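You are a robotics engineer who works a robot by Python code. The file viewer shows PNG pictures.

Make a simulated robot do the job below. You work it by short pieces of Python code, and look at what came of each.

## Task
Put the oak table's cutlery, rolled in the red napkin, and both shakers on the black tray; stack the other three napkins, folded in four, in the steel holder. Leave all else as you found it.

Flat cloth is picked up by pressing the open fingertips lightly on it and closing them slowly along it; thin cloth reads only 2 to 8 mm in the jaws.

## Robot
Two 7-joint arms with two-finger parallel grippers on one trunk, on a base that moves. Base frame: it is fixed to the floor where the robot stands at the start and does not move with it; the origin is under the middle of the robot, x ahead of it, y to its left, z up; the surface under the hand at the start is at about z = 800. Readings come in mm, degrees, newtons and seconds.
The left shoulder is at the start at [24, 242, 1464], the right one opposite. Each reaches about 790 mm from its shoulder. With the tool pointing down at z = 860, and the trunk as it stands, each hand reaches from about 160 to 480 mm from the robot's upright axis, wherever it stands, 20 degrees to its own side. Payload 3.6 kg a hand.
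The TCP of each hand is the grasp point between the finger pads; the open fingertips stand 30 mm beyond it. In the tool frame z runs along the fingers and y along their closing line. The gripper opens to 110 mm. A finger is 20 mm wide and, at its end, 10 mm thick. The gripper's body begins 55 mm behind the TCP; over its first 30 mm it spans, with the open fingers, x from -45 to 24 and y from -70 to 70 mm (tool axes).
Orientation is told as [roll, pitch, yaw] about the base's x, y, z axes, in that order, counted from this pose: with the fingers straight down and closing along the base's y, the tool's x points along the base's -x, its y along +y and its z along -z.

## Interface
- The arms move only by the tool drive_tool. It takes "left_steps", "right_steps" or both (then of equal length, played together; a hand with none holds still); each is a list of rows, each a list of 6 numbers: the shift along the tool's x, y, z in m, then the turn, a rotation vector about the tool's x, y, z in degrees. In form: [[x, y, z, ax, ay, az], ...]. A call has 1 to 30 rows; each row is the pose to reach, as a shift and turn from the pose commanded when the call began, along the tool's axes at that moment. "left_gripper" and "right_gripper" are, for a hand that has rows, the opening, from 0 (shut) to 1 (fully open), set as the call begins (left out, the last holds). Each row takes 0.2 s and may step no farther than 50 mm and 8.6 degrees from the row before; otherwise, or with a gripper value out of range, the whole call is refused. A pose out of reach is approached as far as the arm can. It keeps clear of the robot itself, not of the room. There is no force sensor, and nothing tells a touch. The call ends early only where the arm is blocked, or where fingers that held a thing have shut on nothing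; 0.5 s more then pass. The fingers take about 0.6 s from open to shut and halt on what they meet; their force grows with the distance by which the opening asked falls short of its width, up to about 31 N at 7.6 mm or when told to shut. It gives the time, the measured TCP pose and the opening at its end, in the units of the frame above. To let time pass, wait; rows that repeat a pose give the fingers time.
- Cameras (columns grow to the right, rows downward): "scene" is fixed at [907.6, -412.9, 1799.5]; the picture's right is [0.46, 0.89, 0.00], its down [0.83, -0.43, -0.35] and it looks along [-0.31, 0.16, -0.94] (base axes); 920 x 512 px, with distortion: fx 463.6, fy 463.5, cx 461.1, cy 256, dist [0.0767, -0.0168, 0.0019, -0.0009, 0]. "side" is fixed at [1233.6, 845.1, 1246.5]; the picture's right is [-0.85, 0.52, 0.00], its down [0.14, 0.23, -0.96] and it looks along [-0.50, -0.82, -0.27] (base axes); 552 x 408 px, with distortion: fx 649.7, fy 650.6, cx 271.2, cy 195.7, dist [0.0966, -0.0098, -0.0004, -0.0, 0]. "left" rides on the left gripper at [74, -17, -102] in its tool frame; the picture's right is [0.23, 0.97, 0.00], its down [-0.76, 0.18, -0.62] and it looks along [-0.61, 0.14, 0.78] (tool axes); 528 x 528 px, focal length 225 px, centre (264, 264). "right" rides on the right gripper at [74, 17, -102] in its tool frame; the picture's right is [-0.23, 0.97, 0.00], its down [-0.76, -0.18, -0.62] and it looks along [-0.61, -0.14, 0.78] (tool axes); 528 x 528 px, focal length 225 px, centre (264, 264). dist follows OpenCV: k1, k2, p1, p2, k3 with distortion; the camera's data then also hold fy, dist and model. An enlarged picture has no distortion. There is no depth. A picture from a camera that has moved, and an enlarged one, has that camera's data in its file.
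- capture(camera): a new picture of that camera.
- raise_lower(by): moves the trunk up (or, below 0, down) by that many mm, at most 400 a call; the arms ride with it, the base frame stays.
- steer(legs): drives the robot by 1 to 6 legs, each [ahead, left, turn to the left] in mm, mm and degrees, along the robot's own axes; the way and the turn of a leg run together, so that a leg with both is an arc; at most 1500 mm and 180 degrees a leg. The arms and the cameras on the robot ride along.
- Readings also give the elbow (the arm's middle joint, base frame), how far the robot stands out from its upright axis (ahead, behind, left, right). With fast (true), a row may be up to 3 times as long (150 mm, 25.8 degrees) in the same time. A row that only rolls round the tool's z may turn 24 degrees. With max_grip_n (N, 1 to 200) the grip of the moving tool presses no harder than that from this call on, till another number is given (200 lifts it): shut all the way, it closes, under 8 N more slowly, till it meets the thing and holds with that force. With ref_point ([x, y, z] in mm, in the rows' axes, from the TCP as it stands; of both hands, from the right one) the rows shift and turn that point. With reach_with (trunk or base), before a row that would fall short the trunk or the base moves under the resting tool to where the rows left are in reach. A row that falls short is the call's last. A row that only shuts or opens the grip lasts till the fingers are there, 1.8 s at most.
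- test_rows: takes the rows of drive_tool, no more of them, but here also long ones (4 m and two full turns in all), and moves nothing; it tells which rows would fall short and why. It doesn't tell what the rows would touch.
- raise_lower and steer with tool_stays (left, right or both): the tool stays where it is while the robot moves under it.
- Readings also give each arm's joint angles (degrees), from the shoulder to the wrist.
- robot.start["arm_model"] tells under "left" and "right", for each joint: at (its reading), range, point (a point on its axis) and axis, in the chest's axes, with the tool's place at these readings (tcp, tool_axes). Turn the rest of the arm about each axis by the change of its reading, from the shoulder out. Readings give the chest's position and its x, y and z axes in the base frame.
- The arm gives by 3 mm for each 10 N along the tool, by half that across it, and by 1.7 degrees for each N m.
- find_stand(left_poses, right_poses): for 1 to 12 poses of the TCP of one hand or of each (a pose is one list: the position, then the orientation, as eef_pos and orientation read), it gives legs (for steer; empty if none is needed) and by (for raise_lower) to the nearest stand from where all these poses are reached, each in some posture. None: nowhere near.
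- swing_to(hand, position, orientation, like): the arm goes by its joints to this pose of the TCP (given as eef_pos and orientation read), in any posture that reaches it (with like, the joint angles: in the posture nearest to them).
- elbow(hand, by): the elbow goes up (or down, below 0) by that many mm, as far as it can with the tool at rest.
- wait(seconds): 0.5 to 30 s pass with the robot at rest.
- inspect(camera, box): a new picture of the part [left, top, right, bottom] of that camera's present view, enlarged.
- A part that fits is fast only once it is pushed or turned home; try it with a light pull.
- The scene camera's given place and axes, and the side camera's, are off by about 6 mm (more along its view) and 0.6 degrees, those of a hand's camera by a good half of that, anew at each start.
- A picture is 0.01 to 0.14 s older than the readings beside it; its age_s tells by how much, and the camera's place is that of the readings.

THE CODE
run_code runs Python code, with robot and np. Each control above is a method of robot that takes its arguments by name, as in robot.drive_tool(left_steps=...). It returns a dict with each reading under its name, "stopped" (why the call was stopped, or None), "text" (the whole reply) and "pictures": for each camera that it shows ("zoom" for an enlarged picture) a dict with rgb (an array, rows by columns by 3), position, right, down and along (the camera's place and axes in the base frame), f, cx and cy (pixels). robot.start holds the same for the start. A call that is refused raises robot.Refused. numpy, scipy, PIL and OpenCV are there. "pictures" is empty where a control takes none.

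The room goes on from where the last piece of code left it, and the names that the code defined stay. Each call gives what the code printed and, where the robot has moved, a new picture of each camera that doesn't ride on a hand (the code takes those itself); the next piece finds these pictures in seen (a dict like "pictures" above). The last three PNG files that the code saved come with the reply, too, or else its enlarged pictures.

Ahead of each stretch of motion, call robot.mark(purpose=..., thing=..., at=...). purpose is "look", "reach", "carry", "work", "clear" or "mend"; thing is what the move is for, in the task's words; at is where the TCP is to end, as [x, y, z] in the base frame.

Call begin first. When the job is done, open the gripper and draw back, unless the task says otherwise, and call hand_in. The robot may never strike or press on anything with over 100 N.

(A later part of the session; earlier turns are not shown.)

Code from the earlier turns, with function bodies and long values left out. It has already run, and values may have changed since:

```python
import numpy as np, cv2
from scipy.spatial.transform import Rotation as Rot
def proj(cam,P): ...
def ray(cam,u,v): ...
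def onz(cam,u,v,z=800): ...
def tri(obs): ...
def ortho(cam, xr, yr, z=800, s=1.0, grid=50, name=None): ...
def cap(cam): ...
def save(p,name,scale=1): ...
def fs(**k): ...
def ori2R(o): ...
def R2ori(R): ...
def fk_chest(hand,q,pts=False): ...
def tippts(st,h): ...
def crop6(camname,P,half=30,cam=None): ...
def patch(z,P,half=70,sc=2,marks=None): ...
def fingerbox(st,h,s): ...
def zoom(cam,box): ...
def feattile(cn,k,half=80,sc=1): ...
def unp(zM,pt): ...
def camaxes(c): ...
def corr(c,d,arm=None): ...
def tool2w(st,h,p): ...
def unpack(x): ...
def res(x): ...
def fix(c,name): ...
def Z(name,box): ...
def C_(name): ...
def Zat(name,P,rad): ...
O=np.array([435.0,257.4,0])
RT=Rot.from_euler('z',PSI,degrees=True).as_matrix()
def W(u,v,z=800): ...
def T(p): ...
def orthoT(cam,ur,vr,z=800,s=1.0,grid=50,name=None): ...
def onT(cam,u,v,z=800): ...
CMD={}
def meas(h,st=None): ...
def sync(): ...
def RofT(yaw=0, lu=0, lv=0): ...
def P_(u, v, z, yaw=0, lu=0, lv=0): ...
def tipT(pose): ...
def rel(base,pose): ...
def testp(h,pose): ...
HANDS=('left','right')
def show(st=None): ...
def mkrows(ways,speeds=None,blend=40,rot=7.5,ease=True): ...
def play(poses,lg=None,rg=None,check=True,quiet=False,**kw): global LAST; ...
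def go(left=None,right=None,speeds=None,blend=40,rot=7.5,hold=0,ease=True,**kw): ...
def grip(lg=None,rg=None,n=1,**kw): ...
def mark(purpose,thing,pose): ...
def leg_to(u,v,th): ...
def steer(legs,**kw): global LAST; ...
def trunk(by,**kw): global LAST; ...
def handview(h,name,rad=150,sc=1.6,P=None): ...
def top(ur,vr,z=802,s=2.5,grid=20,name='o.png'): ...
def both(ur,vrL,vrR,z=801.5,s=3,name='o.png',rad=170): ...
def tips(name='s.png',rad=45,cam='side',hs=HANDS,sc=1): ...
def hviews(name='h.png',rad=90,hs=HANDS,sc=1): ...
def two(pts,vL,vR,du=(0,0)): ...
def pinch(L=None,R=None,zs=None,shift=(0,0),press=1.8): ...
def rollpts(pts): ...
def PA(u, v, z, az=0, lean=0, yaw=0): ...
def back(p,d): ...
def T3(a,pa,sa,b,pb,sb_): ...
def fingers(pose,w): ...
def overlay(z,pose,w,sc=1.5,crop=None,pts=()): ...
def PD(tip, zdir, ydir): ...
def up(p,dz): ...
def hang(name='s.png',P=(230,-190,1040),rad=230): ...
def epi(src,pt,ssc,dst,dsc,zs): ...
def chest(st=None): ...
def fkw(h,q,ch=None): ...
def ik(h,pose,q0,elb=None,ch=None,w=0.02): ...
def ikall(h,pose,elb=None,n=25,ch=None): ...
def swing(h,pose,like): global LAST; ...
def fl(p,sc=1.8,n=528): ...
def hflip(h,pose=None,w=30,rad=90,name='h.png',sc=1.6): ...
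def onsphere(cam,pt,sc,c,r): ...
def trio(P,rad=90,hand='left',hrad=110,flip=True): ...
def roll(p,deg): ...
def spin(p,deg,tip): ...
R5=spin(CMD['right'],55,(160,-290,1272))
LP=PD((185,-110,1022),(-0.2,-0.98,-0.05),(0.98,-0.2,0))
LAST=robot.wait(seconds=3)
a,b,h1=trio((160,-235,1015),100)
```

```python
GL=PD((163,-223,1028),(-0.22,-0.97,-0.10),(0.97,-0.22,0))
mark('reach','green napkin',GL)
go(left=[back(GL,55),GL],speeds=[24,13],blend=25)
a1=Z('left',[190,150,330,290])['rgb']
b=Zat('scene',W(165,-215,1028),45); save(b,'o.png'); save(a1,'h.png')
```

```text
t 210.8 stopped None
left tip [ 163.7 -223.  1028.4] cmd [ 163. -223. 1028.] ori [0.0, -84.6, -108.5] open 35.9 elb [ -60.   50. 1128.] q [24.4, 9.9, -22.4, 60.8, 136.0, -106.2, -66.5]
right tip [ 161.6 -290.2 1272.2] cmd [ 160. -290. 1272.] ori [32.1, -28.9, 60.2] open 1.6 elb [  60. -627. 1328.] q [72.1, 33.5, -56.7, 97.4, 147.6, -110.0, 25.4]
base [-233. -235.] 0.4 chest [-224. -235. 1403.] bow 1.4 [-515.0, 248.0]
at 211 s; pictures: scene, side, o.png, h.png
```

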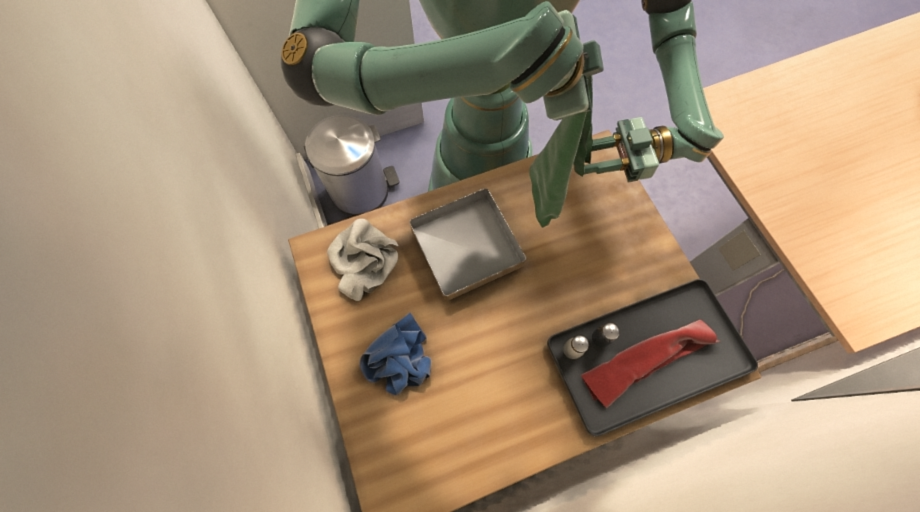

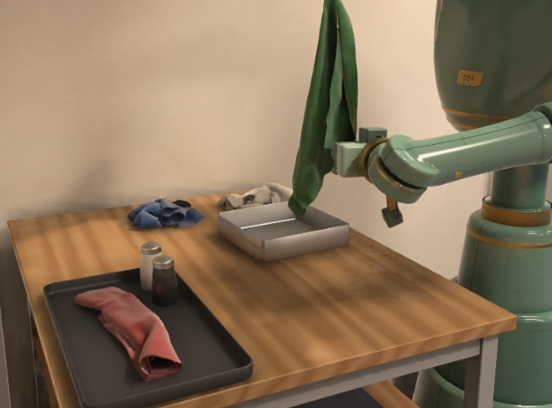

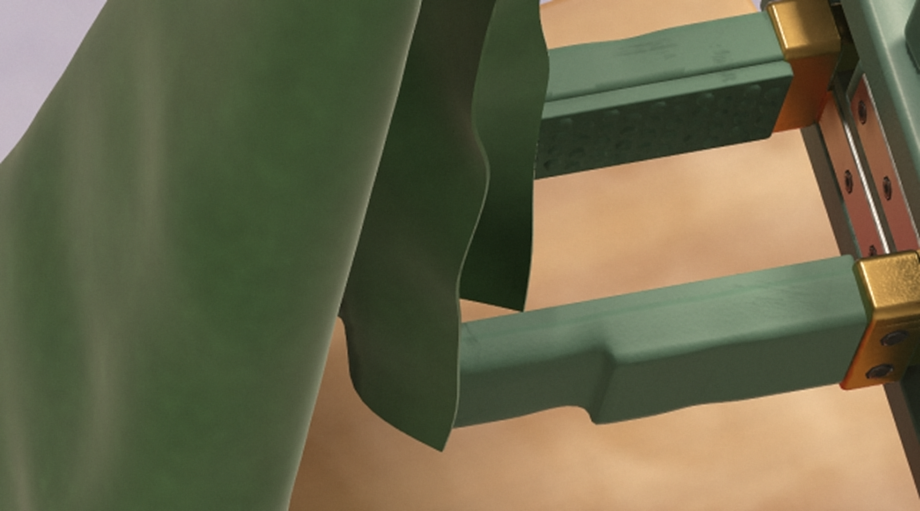

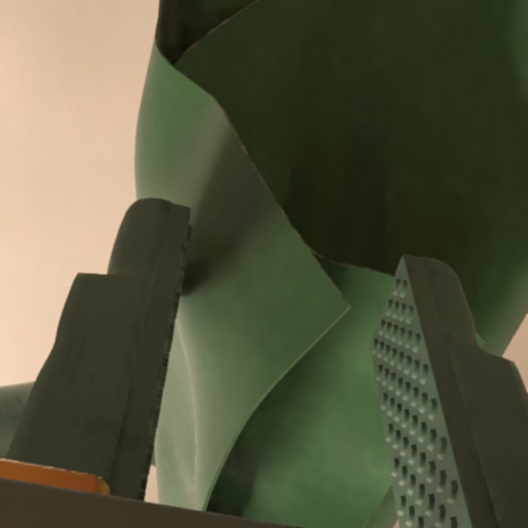

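```python
grip(lg=0)
def PX(tip,zdir,xdir):
    z=np.array(zdir,float);z/=np.linalg.norm(z); x=np.array(xdir,float); x-=z*(x@z); x/=np.linalg.norm(x); return PD(tip,z,np.cross(z,x))
if LAST['left_opening']>0.9:
    mark('work','green napkin',PX((200,-300,1150),(0.2,0.82,-0.52),(0,0.5,0.85)))
    ok=go(left=[PX((180,-135,1070),(0,-0.8,-0.6),(0,0.6,-0.8)),PX((200,-48,1140),(0.15,-0.35,-0.92),(0,1,0))],
       right=[PX((180,-300,1220),(0.1,0.75,-0.65),(-1,0.1,0)),PX((200,-300,1150),(0.2,0.82,-0.52),(-0.25,0.5,0.85))],speeds=30,blend=60)
    a=Zat('side',W(200,-175,1010),200); b=Zat('scene',W(200,-175,1030),170); save(a,'s.png',1.8); save(b,'o.png',1.3)
```

```text
t 211.4 stopped None
left tip [ 163.9 -222.9 1028. ] cmd [ 163. -223. 1028.] ori [-0.3, -84.6, -108.3] open 1.9 elb [ -60.   50. 1129.] q [24.4, 9.8, -22.4, 60.6, 136.0, -106.2, -66.6]
right tip [ 161.5 -290.3 1272.3] cmd [ 160. -290. 1272.] ori [32.1, -28.9, 60.2] open 1.6 elb [  60. -627. 1328.] q [72.1, 33.5, -56.7, 97.3, 147.6, -110.0, 25.4]
base [-233. -235.] 0.4 chest [-225. -235. 1403.] bow 1.4 [-515.0, 248.0]
t 217.1 stopped None
left tip [ 200.1  -48.1 1139.6] cmd [ 200.  -48. 1140.] ori [10.0, -20.6, -99.3] open 1.9 elb [ -34.  213. 1240.] q [43.0, 44.4, -38.1, 113.7, 107.2, -111.9, -5.5]
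right tip [ 200.8 -300.7 1150.2] cmd [ 200. -300. 1150.] ori [29.7, 52.6, -74.1] open 1.6 elb [ -29. -705. 1276.] q [52.5, 51.9, -66.8, 112.2, 105.9, -43.8, 135.8]
base [-233. -235.] 0.4 chest [-225. -235. 1401.] bow 1.4 [-515.0, 248.0]
at 217 s; pictures: scene, side, s.png, o.png
```

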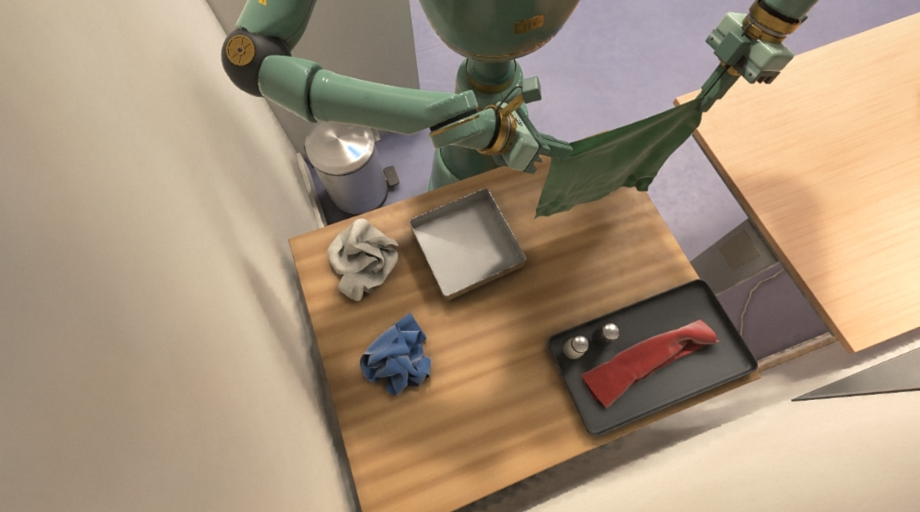

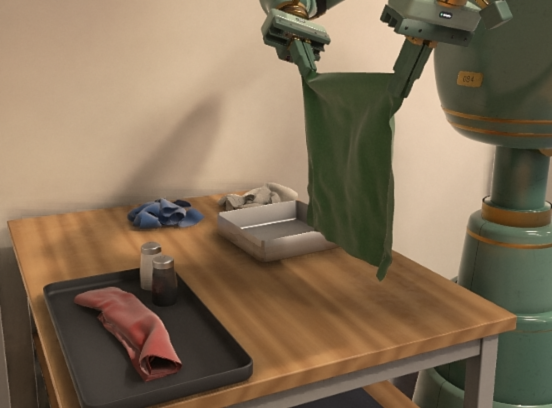

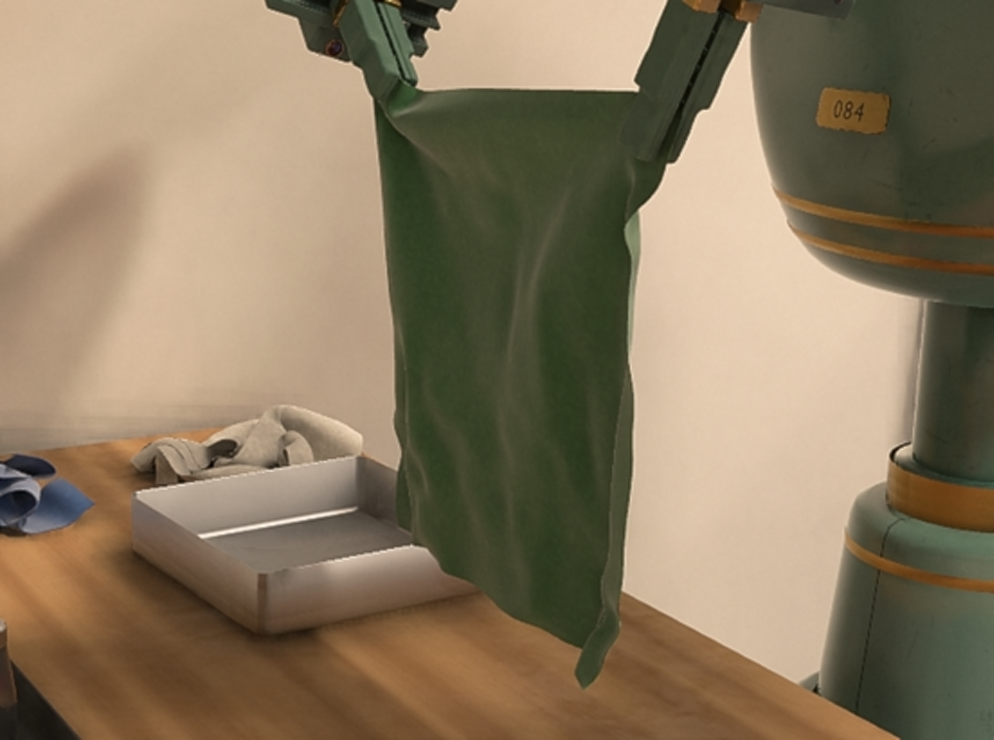

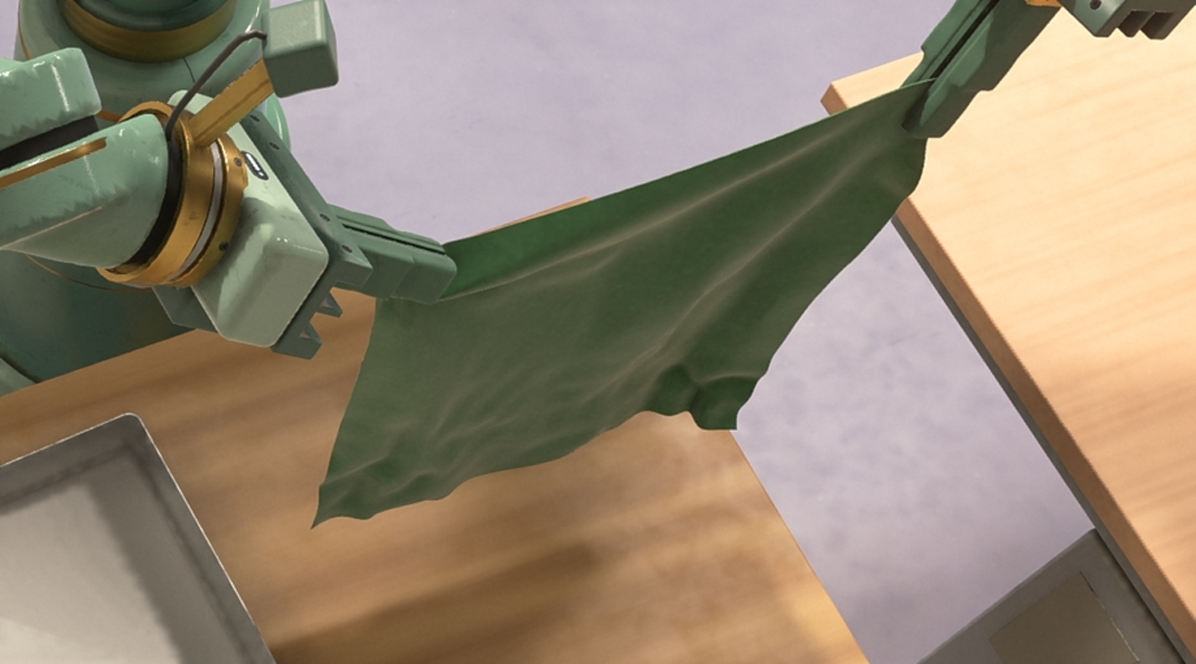

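```python
a=Zat('side',W(200,-175,900),150); b=Zat('scene',W(200,-175,900),150); save(a,'s.png',1.8); save(b,'o.png',1.3)
hviews(rad=110)
```

```text
at 218 s; pictures: s.png, o.png, h.png
```

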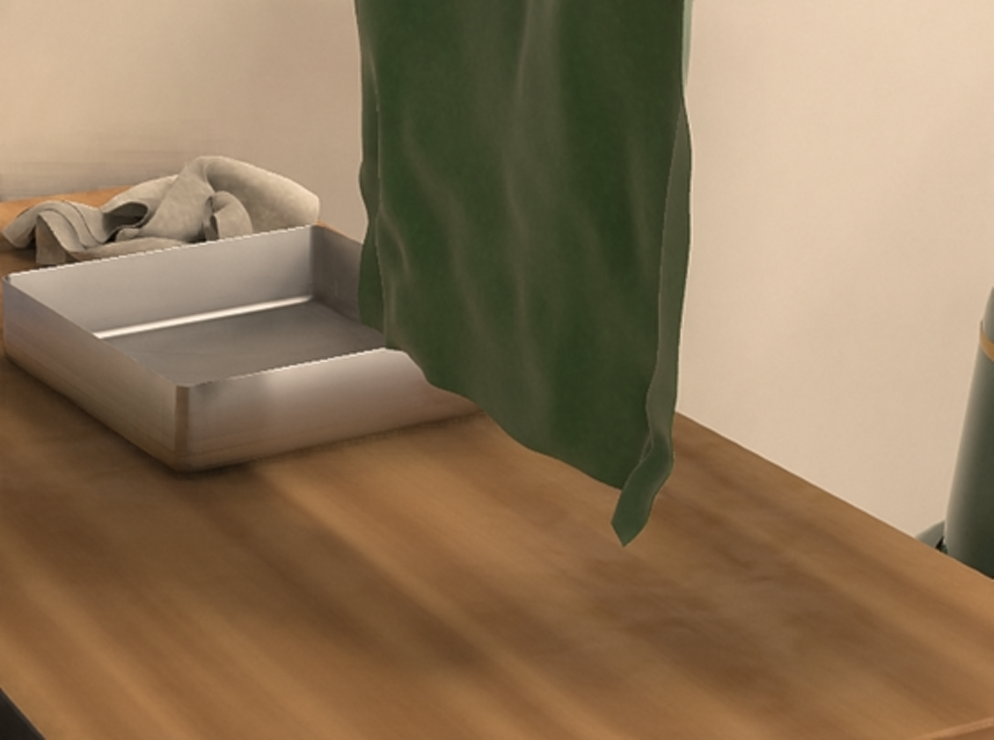

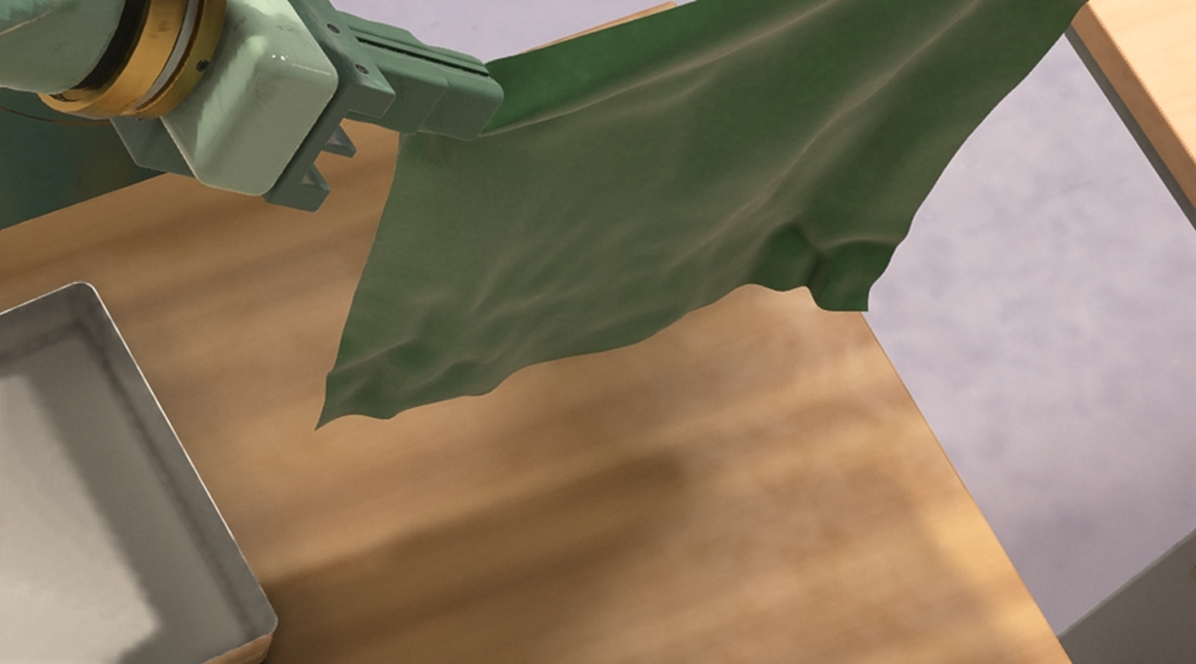

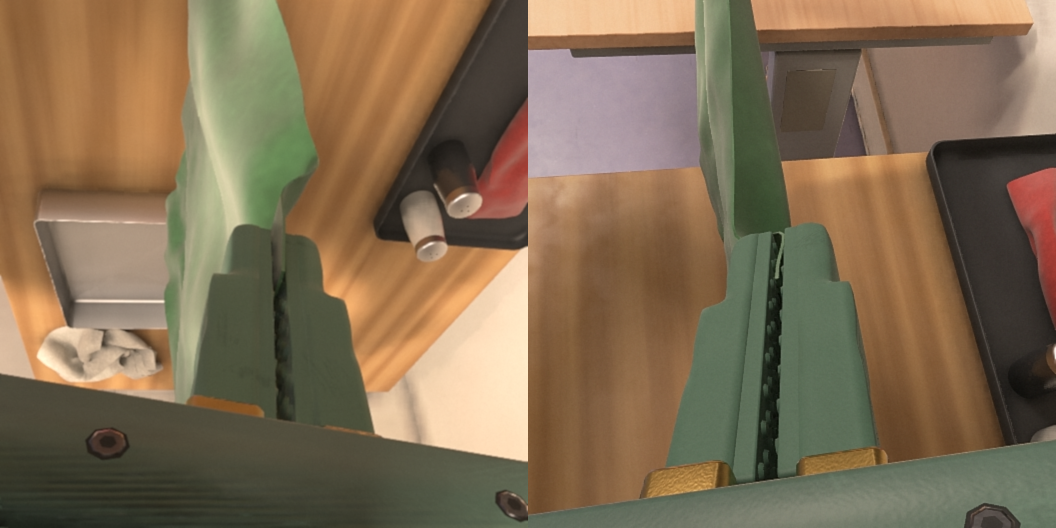

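```python
print('BL',T3(b,(868,311),1.3,a,(625,547),1.8),'BR',T3(b,(314,431),1.3,a,(360,320),1.8))
print(T3(b,(750,284),1.3,a,(620,488),1.8),T3(b,(640,342),1.3,a,(530,450),1.8))
```

```text
BL (array([226.4, -45.4, 878.1]), 0.0) BR (array([ 190. , -308.8,  880.5]), 0.1)
(array([196.1, -90.9, 879.6]), 1.4) (array([ 201. , -148.7,  874.9]), 0.2)
at 218 s; pictures: none, as the robot has not moved
```

```python
def gpts(h,w=0):
    P=[]
    def box(xr,yr,zr,n=(3,9,2)):
        for x in np.linspace(*xr,n[0]):
            for y in np.linspace(*yr,n[1]):
                for z in np.linspace(*zr,n[2]): P.append((x,y,z,0))
    box((-24,24),(-64,64),(-105,-55),(4,14,4)); box((-46,-24),(-18,18),(-102,-56),(2,4,4))
    for s in(1,-1): box((-10,10),(s*w/2,s*(w/2+15)),(-55,5),(2,2,8)); box((-10,10),(s*w/2,s*(w/2+9)),(5,29),(2,2,4))
    P.append((84,-19 if h=='left' else 19,-114,25)); P.append((0,0,-125,38)); P.append((0,0,-185,58))
    return np.array(P,float)
HC=np.array([168,-456.]); HA=np.radians(3.9); HR=np.array([[np.cos(HA),np.sin(HA)],[-np.sin(HA),np.cos(HA)]])
def clear(h,pose,w=0):
    G=gpts(h,w); X=(RT.T@((pose[1]@G[:,:3].T).T+pose[0]-O).T).T; r=G[:,3]; body=G[:,2]<-54
    loc=(HR@(X[:,:2]-HC).T).T; dd=np.abs(loc)-99
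    dw=np.where(dd.max(1)<0,-dd.max(1),np.linalg.norm(np.maximum(dd,0),axis=1))
    hol=(np.hypot(dw,np.maximum(X[:,2]-846,0))-r).min()
    sh=min((np.hypot(np.maximum(np.linalg.norm(X[:,:2]-c,axis=1)-20,0),np.maximum(X[:,2]-882,0))-r).min() for c in([470,-337],[468,-270]))
    return dict(table=round((X[:,2]-r-800)[body].min()),holder=round(hol),shakers=round(sh),wall=round((X[:,1]-r+855).min()),tip=round((X[:,2]-800)[~body].min(),1))
def pathclear(ps,w=0):
    for h in ps:
        c=[clear(h,p,w) for p in ps[h]]; print(h,{k:min(x[k] for x in c) for k in c[0]})
def EL(u,zE,lu=0.15,v=-48,dz=-20): return PX((u,v,zE+dz),(lu,-0.3,-0.92),(0,1,0))
def ER(u,zE,lu=0.2,xu=-0.25,v=-300,dz=-10): return PX((u,v,zE+dz),(lu,0.78,-0.6),(xu,0.5,0.85))
mark('work','green napkin',ER(195,940))
wl=[EL(40,1110,0.0),EL(25,1088,0),EL(70,1062,0),EL(130,1010,0),EL(200,942,0.05)]
wr=[ER(40,1110,0.05,-0.1),ER(25,1088,0.05,-0.1),ER(70,1062,0.05,-0.1),ER(130,1010,0.05,-0.1),ER(200,942,0.1,-0.15)]
ps=mkrows(dict(left=wl,right=wr),speeds=[28,14,16,20,20],blend=[30,12,25,30]); pathclear(ps)
play(ps)
a=Zat('side',W(140,-175,860),170); save(a,'s.png',1.8)
zz=top((-10,260),(-360,10),z=802,s=2.4)
```

```text
left {'table': 192, 'holder': 307, 'shakers': 316, 'wall': 790, 'tip': np.float64(119.4)}
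right {'table': 145, 'holder': 91, 'shakers': 218, 'wall': 320, 'tip': np.float64(123.3)}
t 222.8 stopped None
left tip [200.1 -49.2 921.4] cmd [200. -48. 922.] ori [3.2, -18.1, -96.8] open 1.9 elb [ -68.  151. 1161.] q [26.8, 30.7, -40.2, 85.9, 80.6, -91.7, -34.1]
right tip [ 200.4 -300.7  931.7] cmd [ 200. -300.  932.] ori [15.1, 50.7, -84.0] open 1.6 elb [ -34. -629. 1188.] q [37.5, 34.4, -68.5, 76.3, 117.8, -45.7, 102.8]
base [-233. -235.] 0.4 chest [-225. -235. 1402.] bow 1.4 [-515.0, 248.0]
at 223 s; pictures: scene, side, s.png, o.png
```

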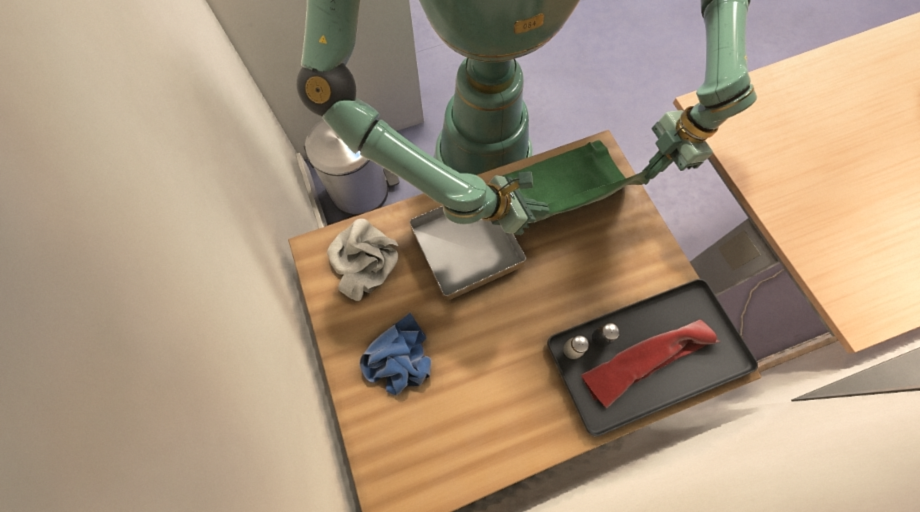

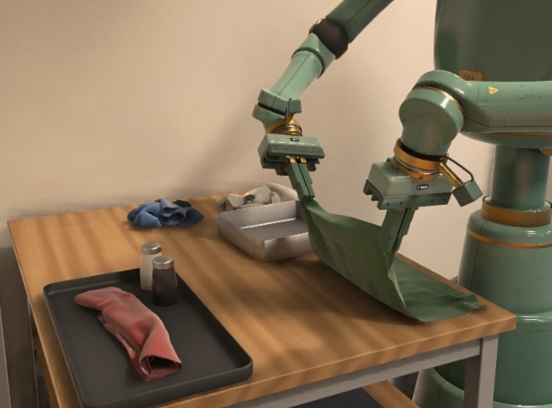

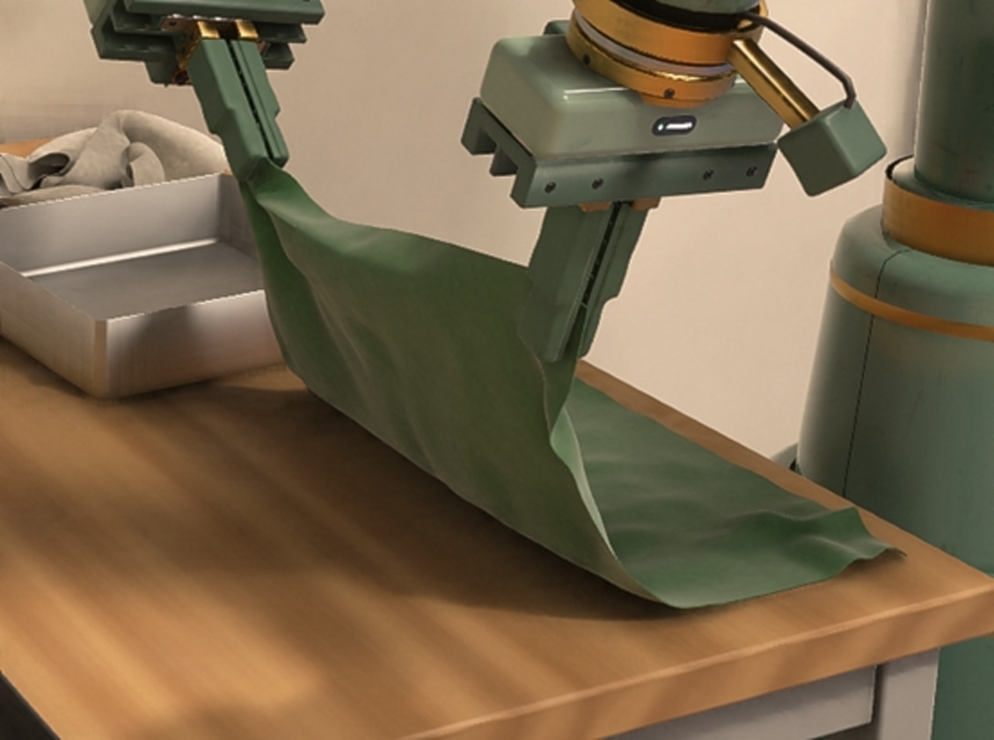

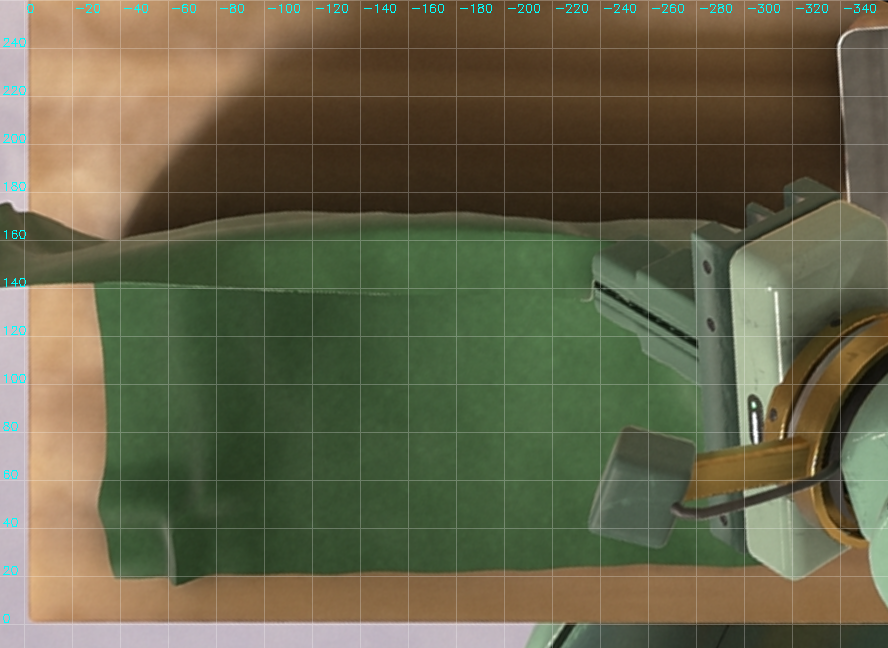

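```python
go(left=[EL(262,930,0.1)],right=[ER(260,930,0.15,-0.2)],speeds=18)
zz=top((-10,300),(-360,10),z=802,s=2.2)
```

```text
t 224.6 stopped None
left tip [262.5 -49.5 909.6] cmd [262. -48. 910.] ori [6.5, -18.3, -97.7] open 1.9 elb [ -30.  114. 1165.] q [33.7, 23.2, -38.5, 68.7, 77.0, -86.5, -45.7]
right tip [ 260.9 -301.2  920.8] cmd [ 260. -300.  920.] ori [20.9, 49.5, -80.4] open 1.6 elb [  -9. -584. 1182.] q [40.4, 25.2, -63.5, 58.2, 122.7, -51.3, 92.2]
base [-233. -235.] 0.4 chest [-225. -235. 1401.] bow 1.4 [-515.0, 248.0]
at 225 s; pictures: scene, side, o.png
```

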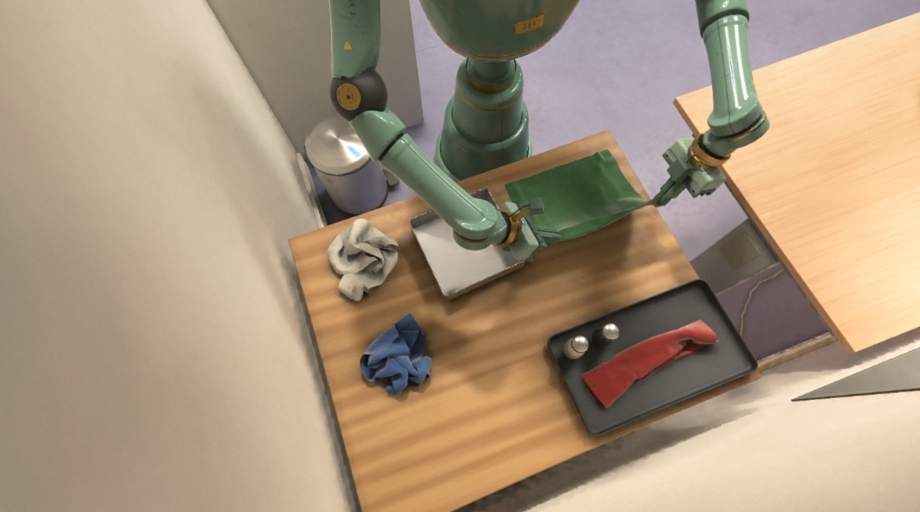

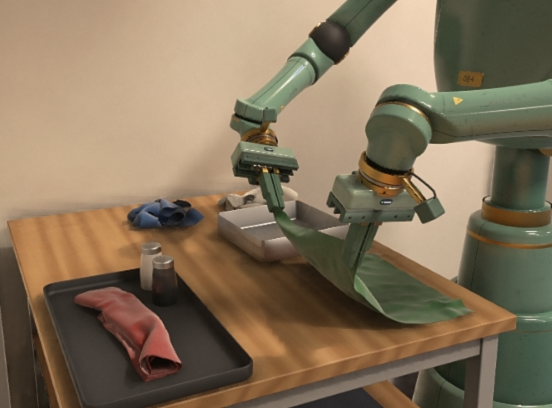

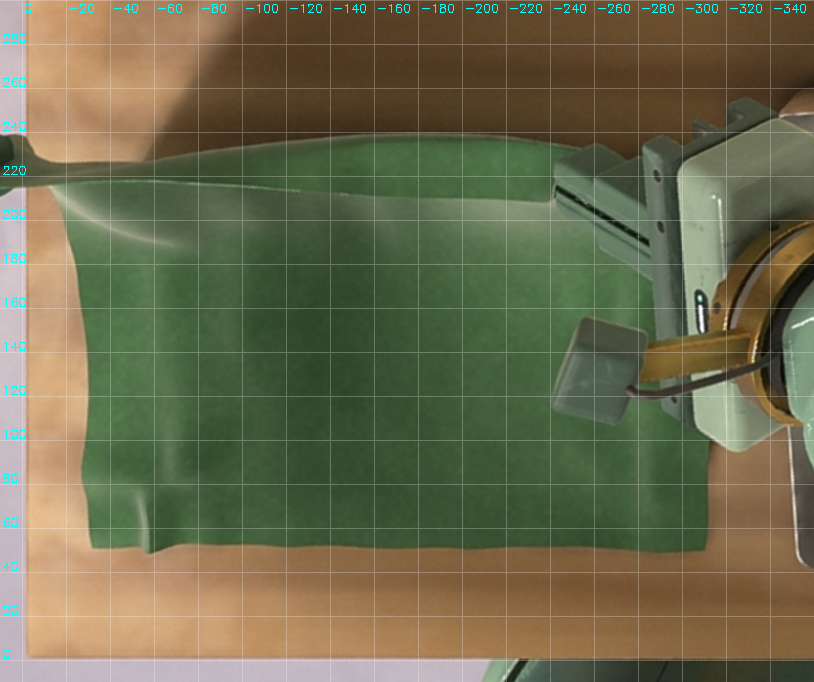

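```python
FLp=lambda u,z,l: PX((u,-45,z),(l,-0.27,-np.sqrt(1-l*l-0.07)),(0,1,0))
FRp=lambda u,z,l,xu: PX((u,-297,z),(l,0.68,-0.68),(xu,0.68,0.5))
wl=[FLp(200,918,0.2),FLp(135,892,0.4),FLp(88,850,0.55),FLp(71,817,0.6)]
wr=[FRp(192,928,0.18,-0.3),FRp(126,898,0.24,-0.45),FRp(78,852,0.28,-0.6),FRp(61,819,0.3,-0.68)]
ps=mkrows(dict(left=wl,right=wr),speeds=[22,22,18,12],blend=30); pathclear(ps,20)
play(ps)
a=Zat('side',W(120,-150,830),150); save(a,'s.png',1.8)
zz=top((-10,260),(-360,10),z=806,s=2.4)
hviews(rad=130)
```

```text
left {'table': 36, 'holder': 302, 'shakers': 272, 'wall': 789, 'tip': np.float64(3.8)}
right {'table': 27, 'holder': 10, 'shakers': 176, 'wall': 331, 'tip': np.float64(3.9)}
t 228.1 stopped None
left tip [ 71. -47. 816.] cmd [ 71. -45. 817.] ori [39.6, -12.2, -105.7] open 1.9 elb [-270.  149. 1130.] q [-16.6, 30.0, -32.9, 96.2, 5.5, -29.1, -40.5]
right tip [  61.5 -297.9  819.6] cmd [  61. -297.  819.] ori [41.9, 24.3, -54.3] open 1.6 elb [-126. -640. 1146.] q [16.4, 36.6, -75.2, 86.3, 51.7, -12.6, 103.9]
base [-233. -235.] 0.4 chest [-225. -235. 1402.] bow 1.4 [-515.0, 248.0]
at 228 s; pictures: scene, side, s.png, o.png, h.png
```

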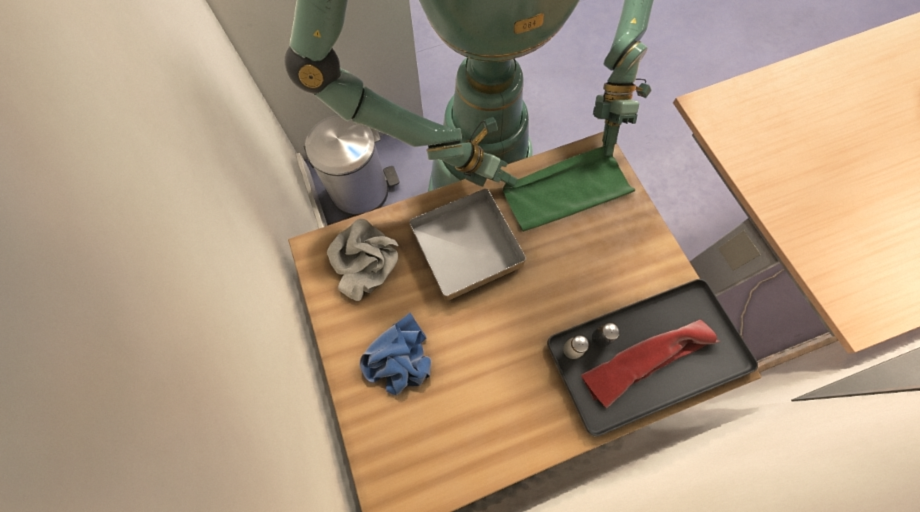

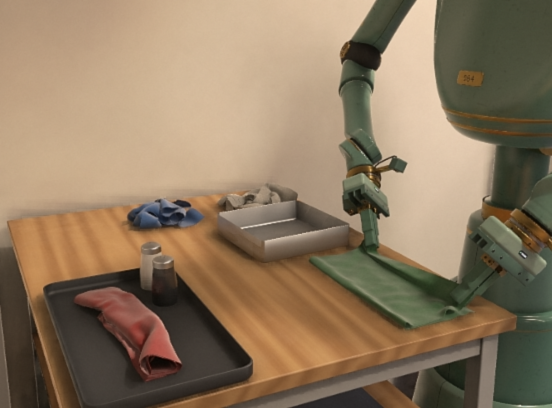

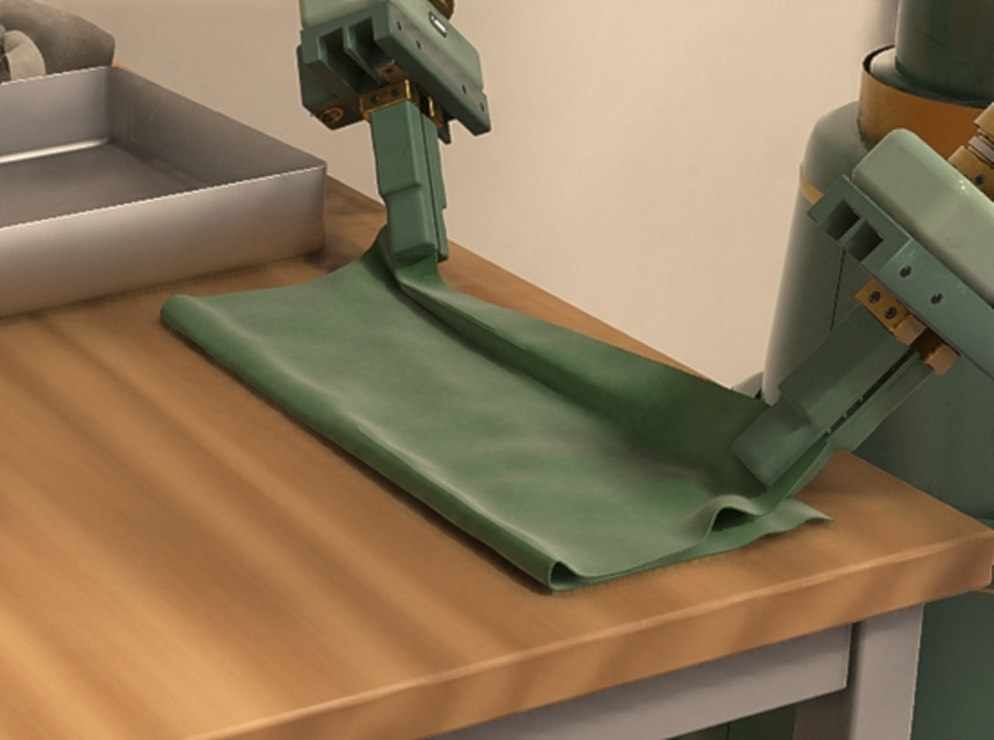

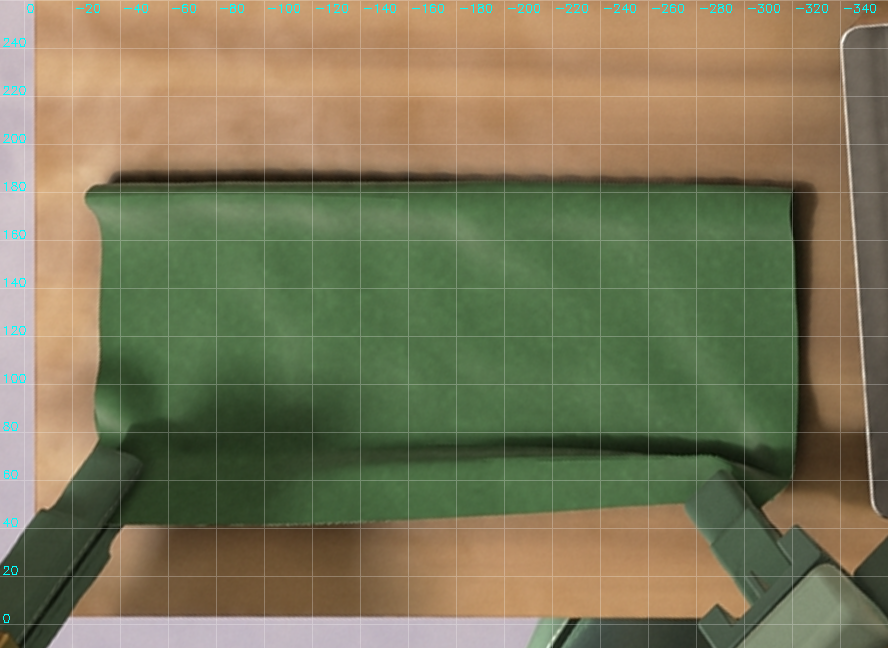

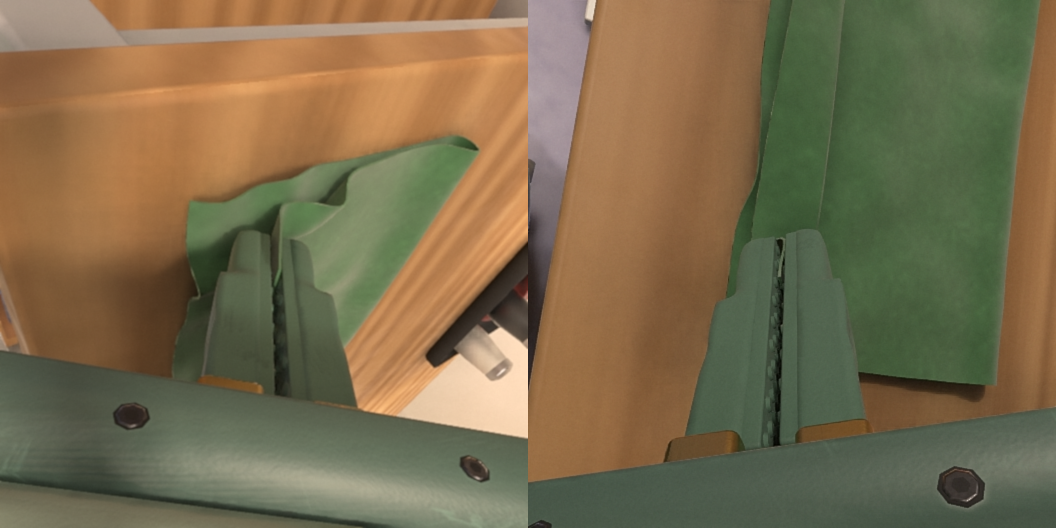

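```python
mark('clear','green napkin',back(CMD['right'],55))
grip(lg=18,rg=18,quiet=True)
go(left=[back(CMD['left'],55)],right=[back(CMD['right'],55)],speeds=16,quiet=True)
a=Zat('side',W(120,-150,820),150); save(a,'s.png',1.8)
zz=top((10,220),(-350,-5),z=804,s=2.8)
```

```text
at 230 s; pictures: scene, side, s.png, o.png
```

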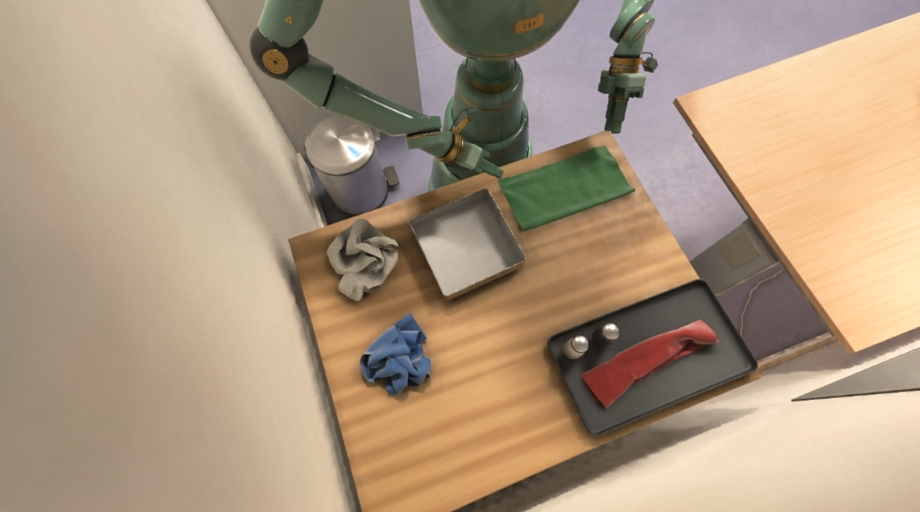

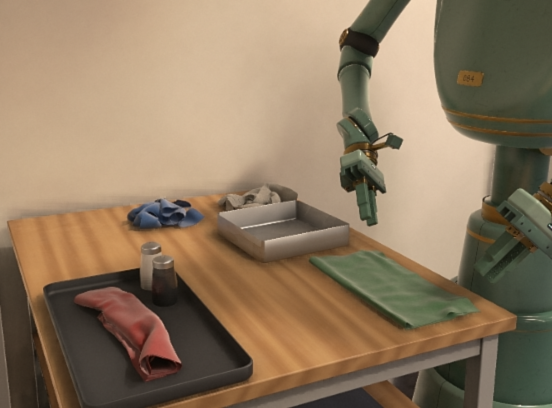

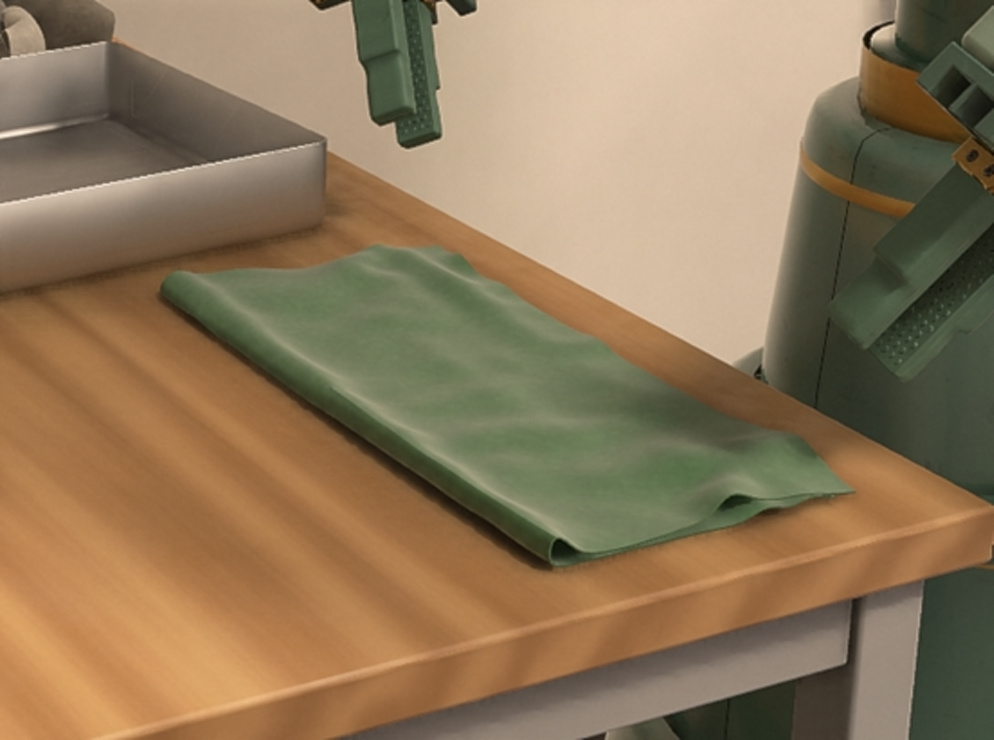

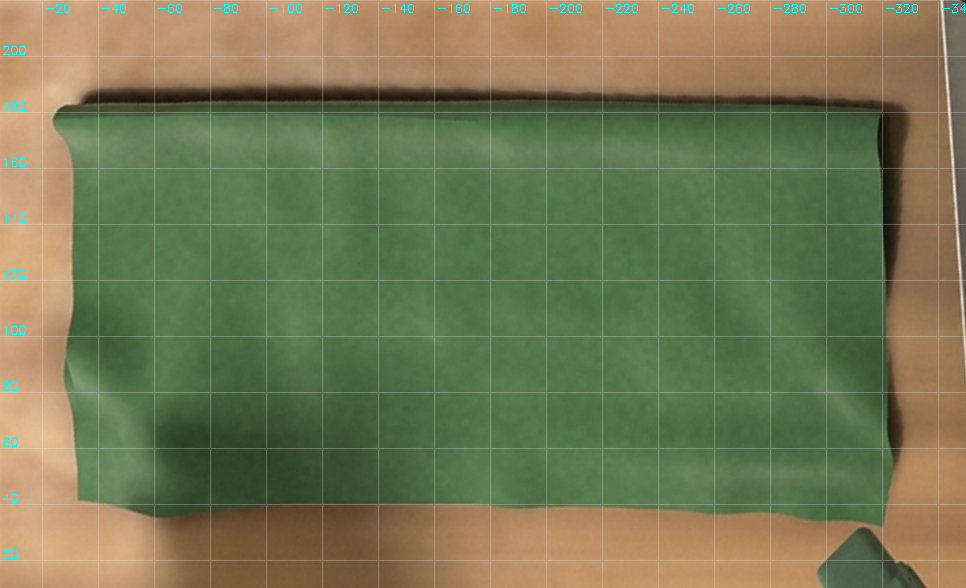

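```python
def FarL(u,v,z,l=9): return PX((u,v,z),(-np.sin(np.radians(l)),0,-np.cos(np.radians(l))),(1,0,0))
def NearR(u,v,z,l=9): return PX((u,v,z),(np.sin(np.radians(l)),0,-np.cos(np.radians(l))),(-1,0,0))
mark('reach','green napkin',FarL(163,-170,803))
ps=mkrows(dict(left=[P_(120,-70,905,yaw=-130,lu=10),FarL(166,-170,910)],right=[PX((50,-290,900),(0.25,0.4,-0.85),(-0.9,0.3,0)),NearR(64,-180,910)]),speeds=38,blend=50); pathclear(ps,42)
ok=play(ps,lg=42,rg=42)
if ok:
    trunk(-90)
    print(testp('left',FarL(164,-170,801)),testp('right',NearR(66,-180,801)))
    a=Zat('side',W(115,-175,860),150); save(a,'s.png',1.6)
    both((20,210),(-230,-120),(-230,-120),z=803,s=3,rad=200)
```

```text
left {'table': 85, 'holder': 168, 'shakers': 237, 'wall': 621, 'tip': np.float64(42.3)}
right {'table': 69, 'holder': 32, 'shakers': 377, 'wall': 324, 'tip': np.float64(37.4)}
t 233.7 stopped None
left tip [ 166.2 -170.9  910.1] cmd [ 166. -170.  910.] ori [0.3, -8.9, 174.0] open 41.9 elb [  -6.   30. 1162.] q [38.1, 8.6, -56.9, 71.7, 79.4, -115.1, -94.5]
right tip [  64.6 -181.2  910.8] cmd [  64. -180.  910.] ori [0.0, -9.2, -6.0] open 41.6 elb [ -33. -463. 1140.] q [33.7, 3.0, -80.6, 90.1, 59.4, -111.1, 116.6]
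base [-233. -235.] 0.4 chest [-225. -235. 1402.] bow 1.4 [-515.0, 248.0]
t 235.3 stopped None
left tip [ 166.4 -171.4  820.5] cmd [ 166.4 -171.4  820.5] ori [0.3, -8.8, 174.2] open 41.9 elb [  17.   50. 1083.] q [43.9, 12.5, -66.3, 75.3, 84.4, -109.9, -90.6]
right tip [  64.5 -180.5  820.9] cmd [  64.5 -180.5  820.9] ori [-0.1, -8.8, -6.0] open 41.6 elb [ -27. -464. 1045.] q [34.3, 3.1, -80.6, 91.7, 59.4, -113.0, 118.2]
base [-233. -235.] 0.4 chest [-212. -235. 1312.] bow 3.3 [-425.0, 338.0]
every row is in reach every row is in reach
at 235 s; pictures: scene, side, s.png, o.png
```

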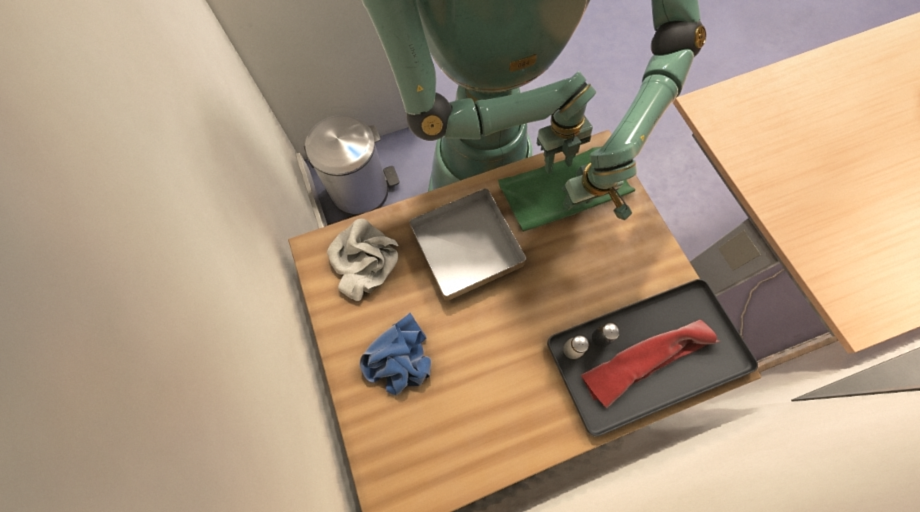

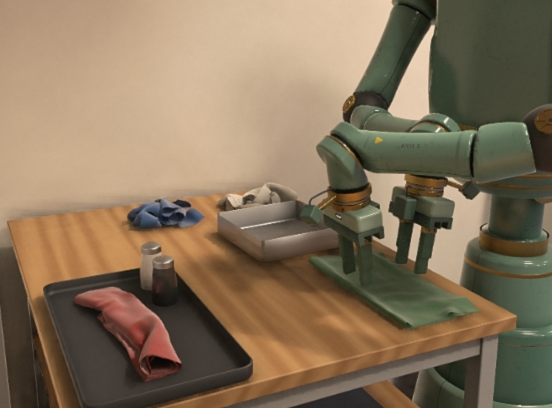

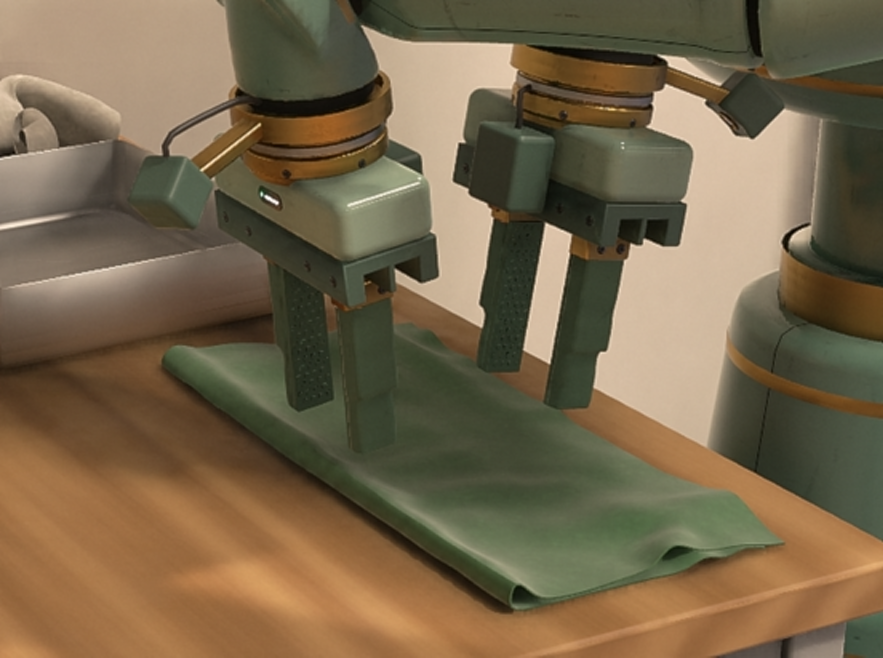

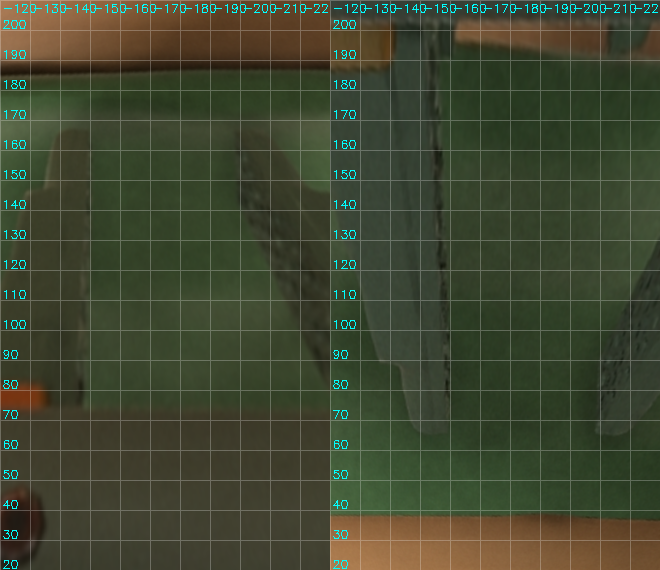

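```python
def chk(hs=HANDS,rad=50):
    rows=[]
    for cn in('scene','side'):
        r_=[]
        for h in hs:
            m=meas(h); z=Zat(cn,m[0]+20*m[1][:,2],rad); im=overlay(z,m,LAST[h+'_opening'],1.0); H,Wd=im.shape[:2]
            r_.append(im[H//2-200:H//2+200,Wd//2-270:Wd//2+270])
        rows.append(np.hstack(r_))
    save(np.vstack(rows),'t.png')
chk()
```

```text
at 235 s; pictures: t.png
```

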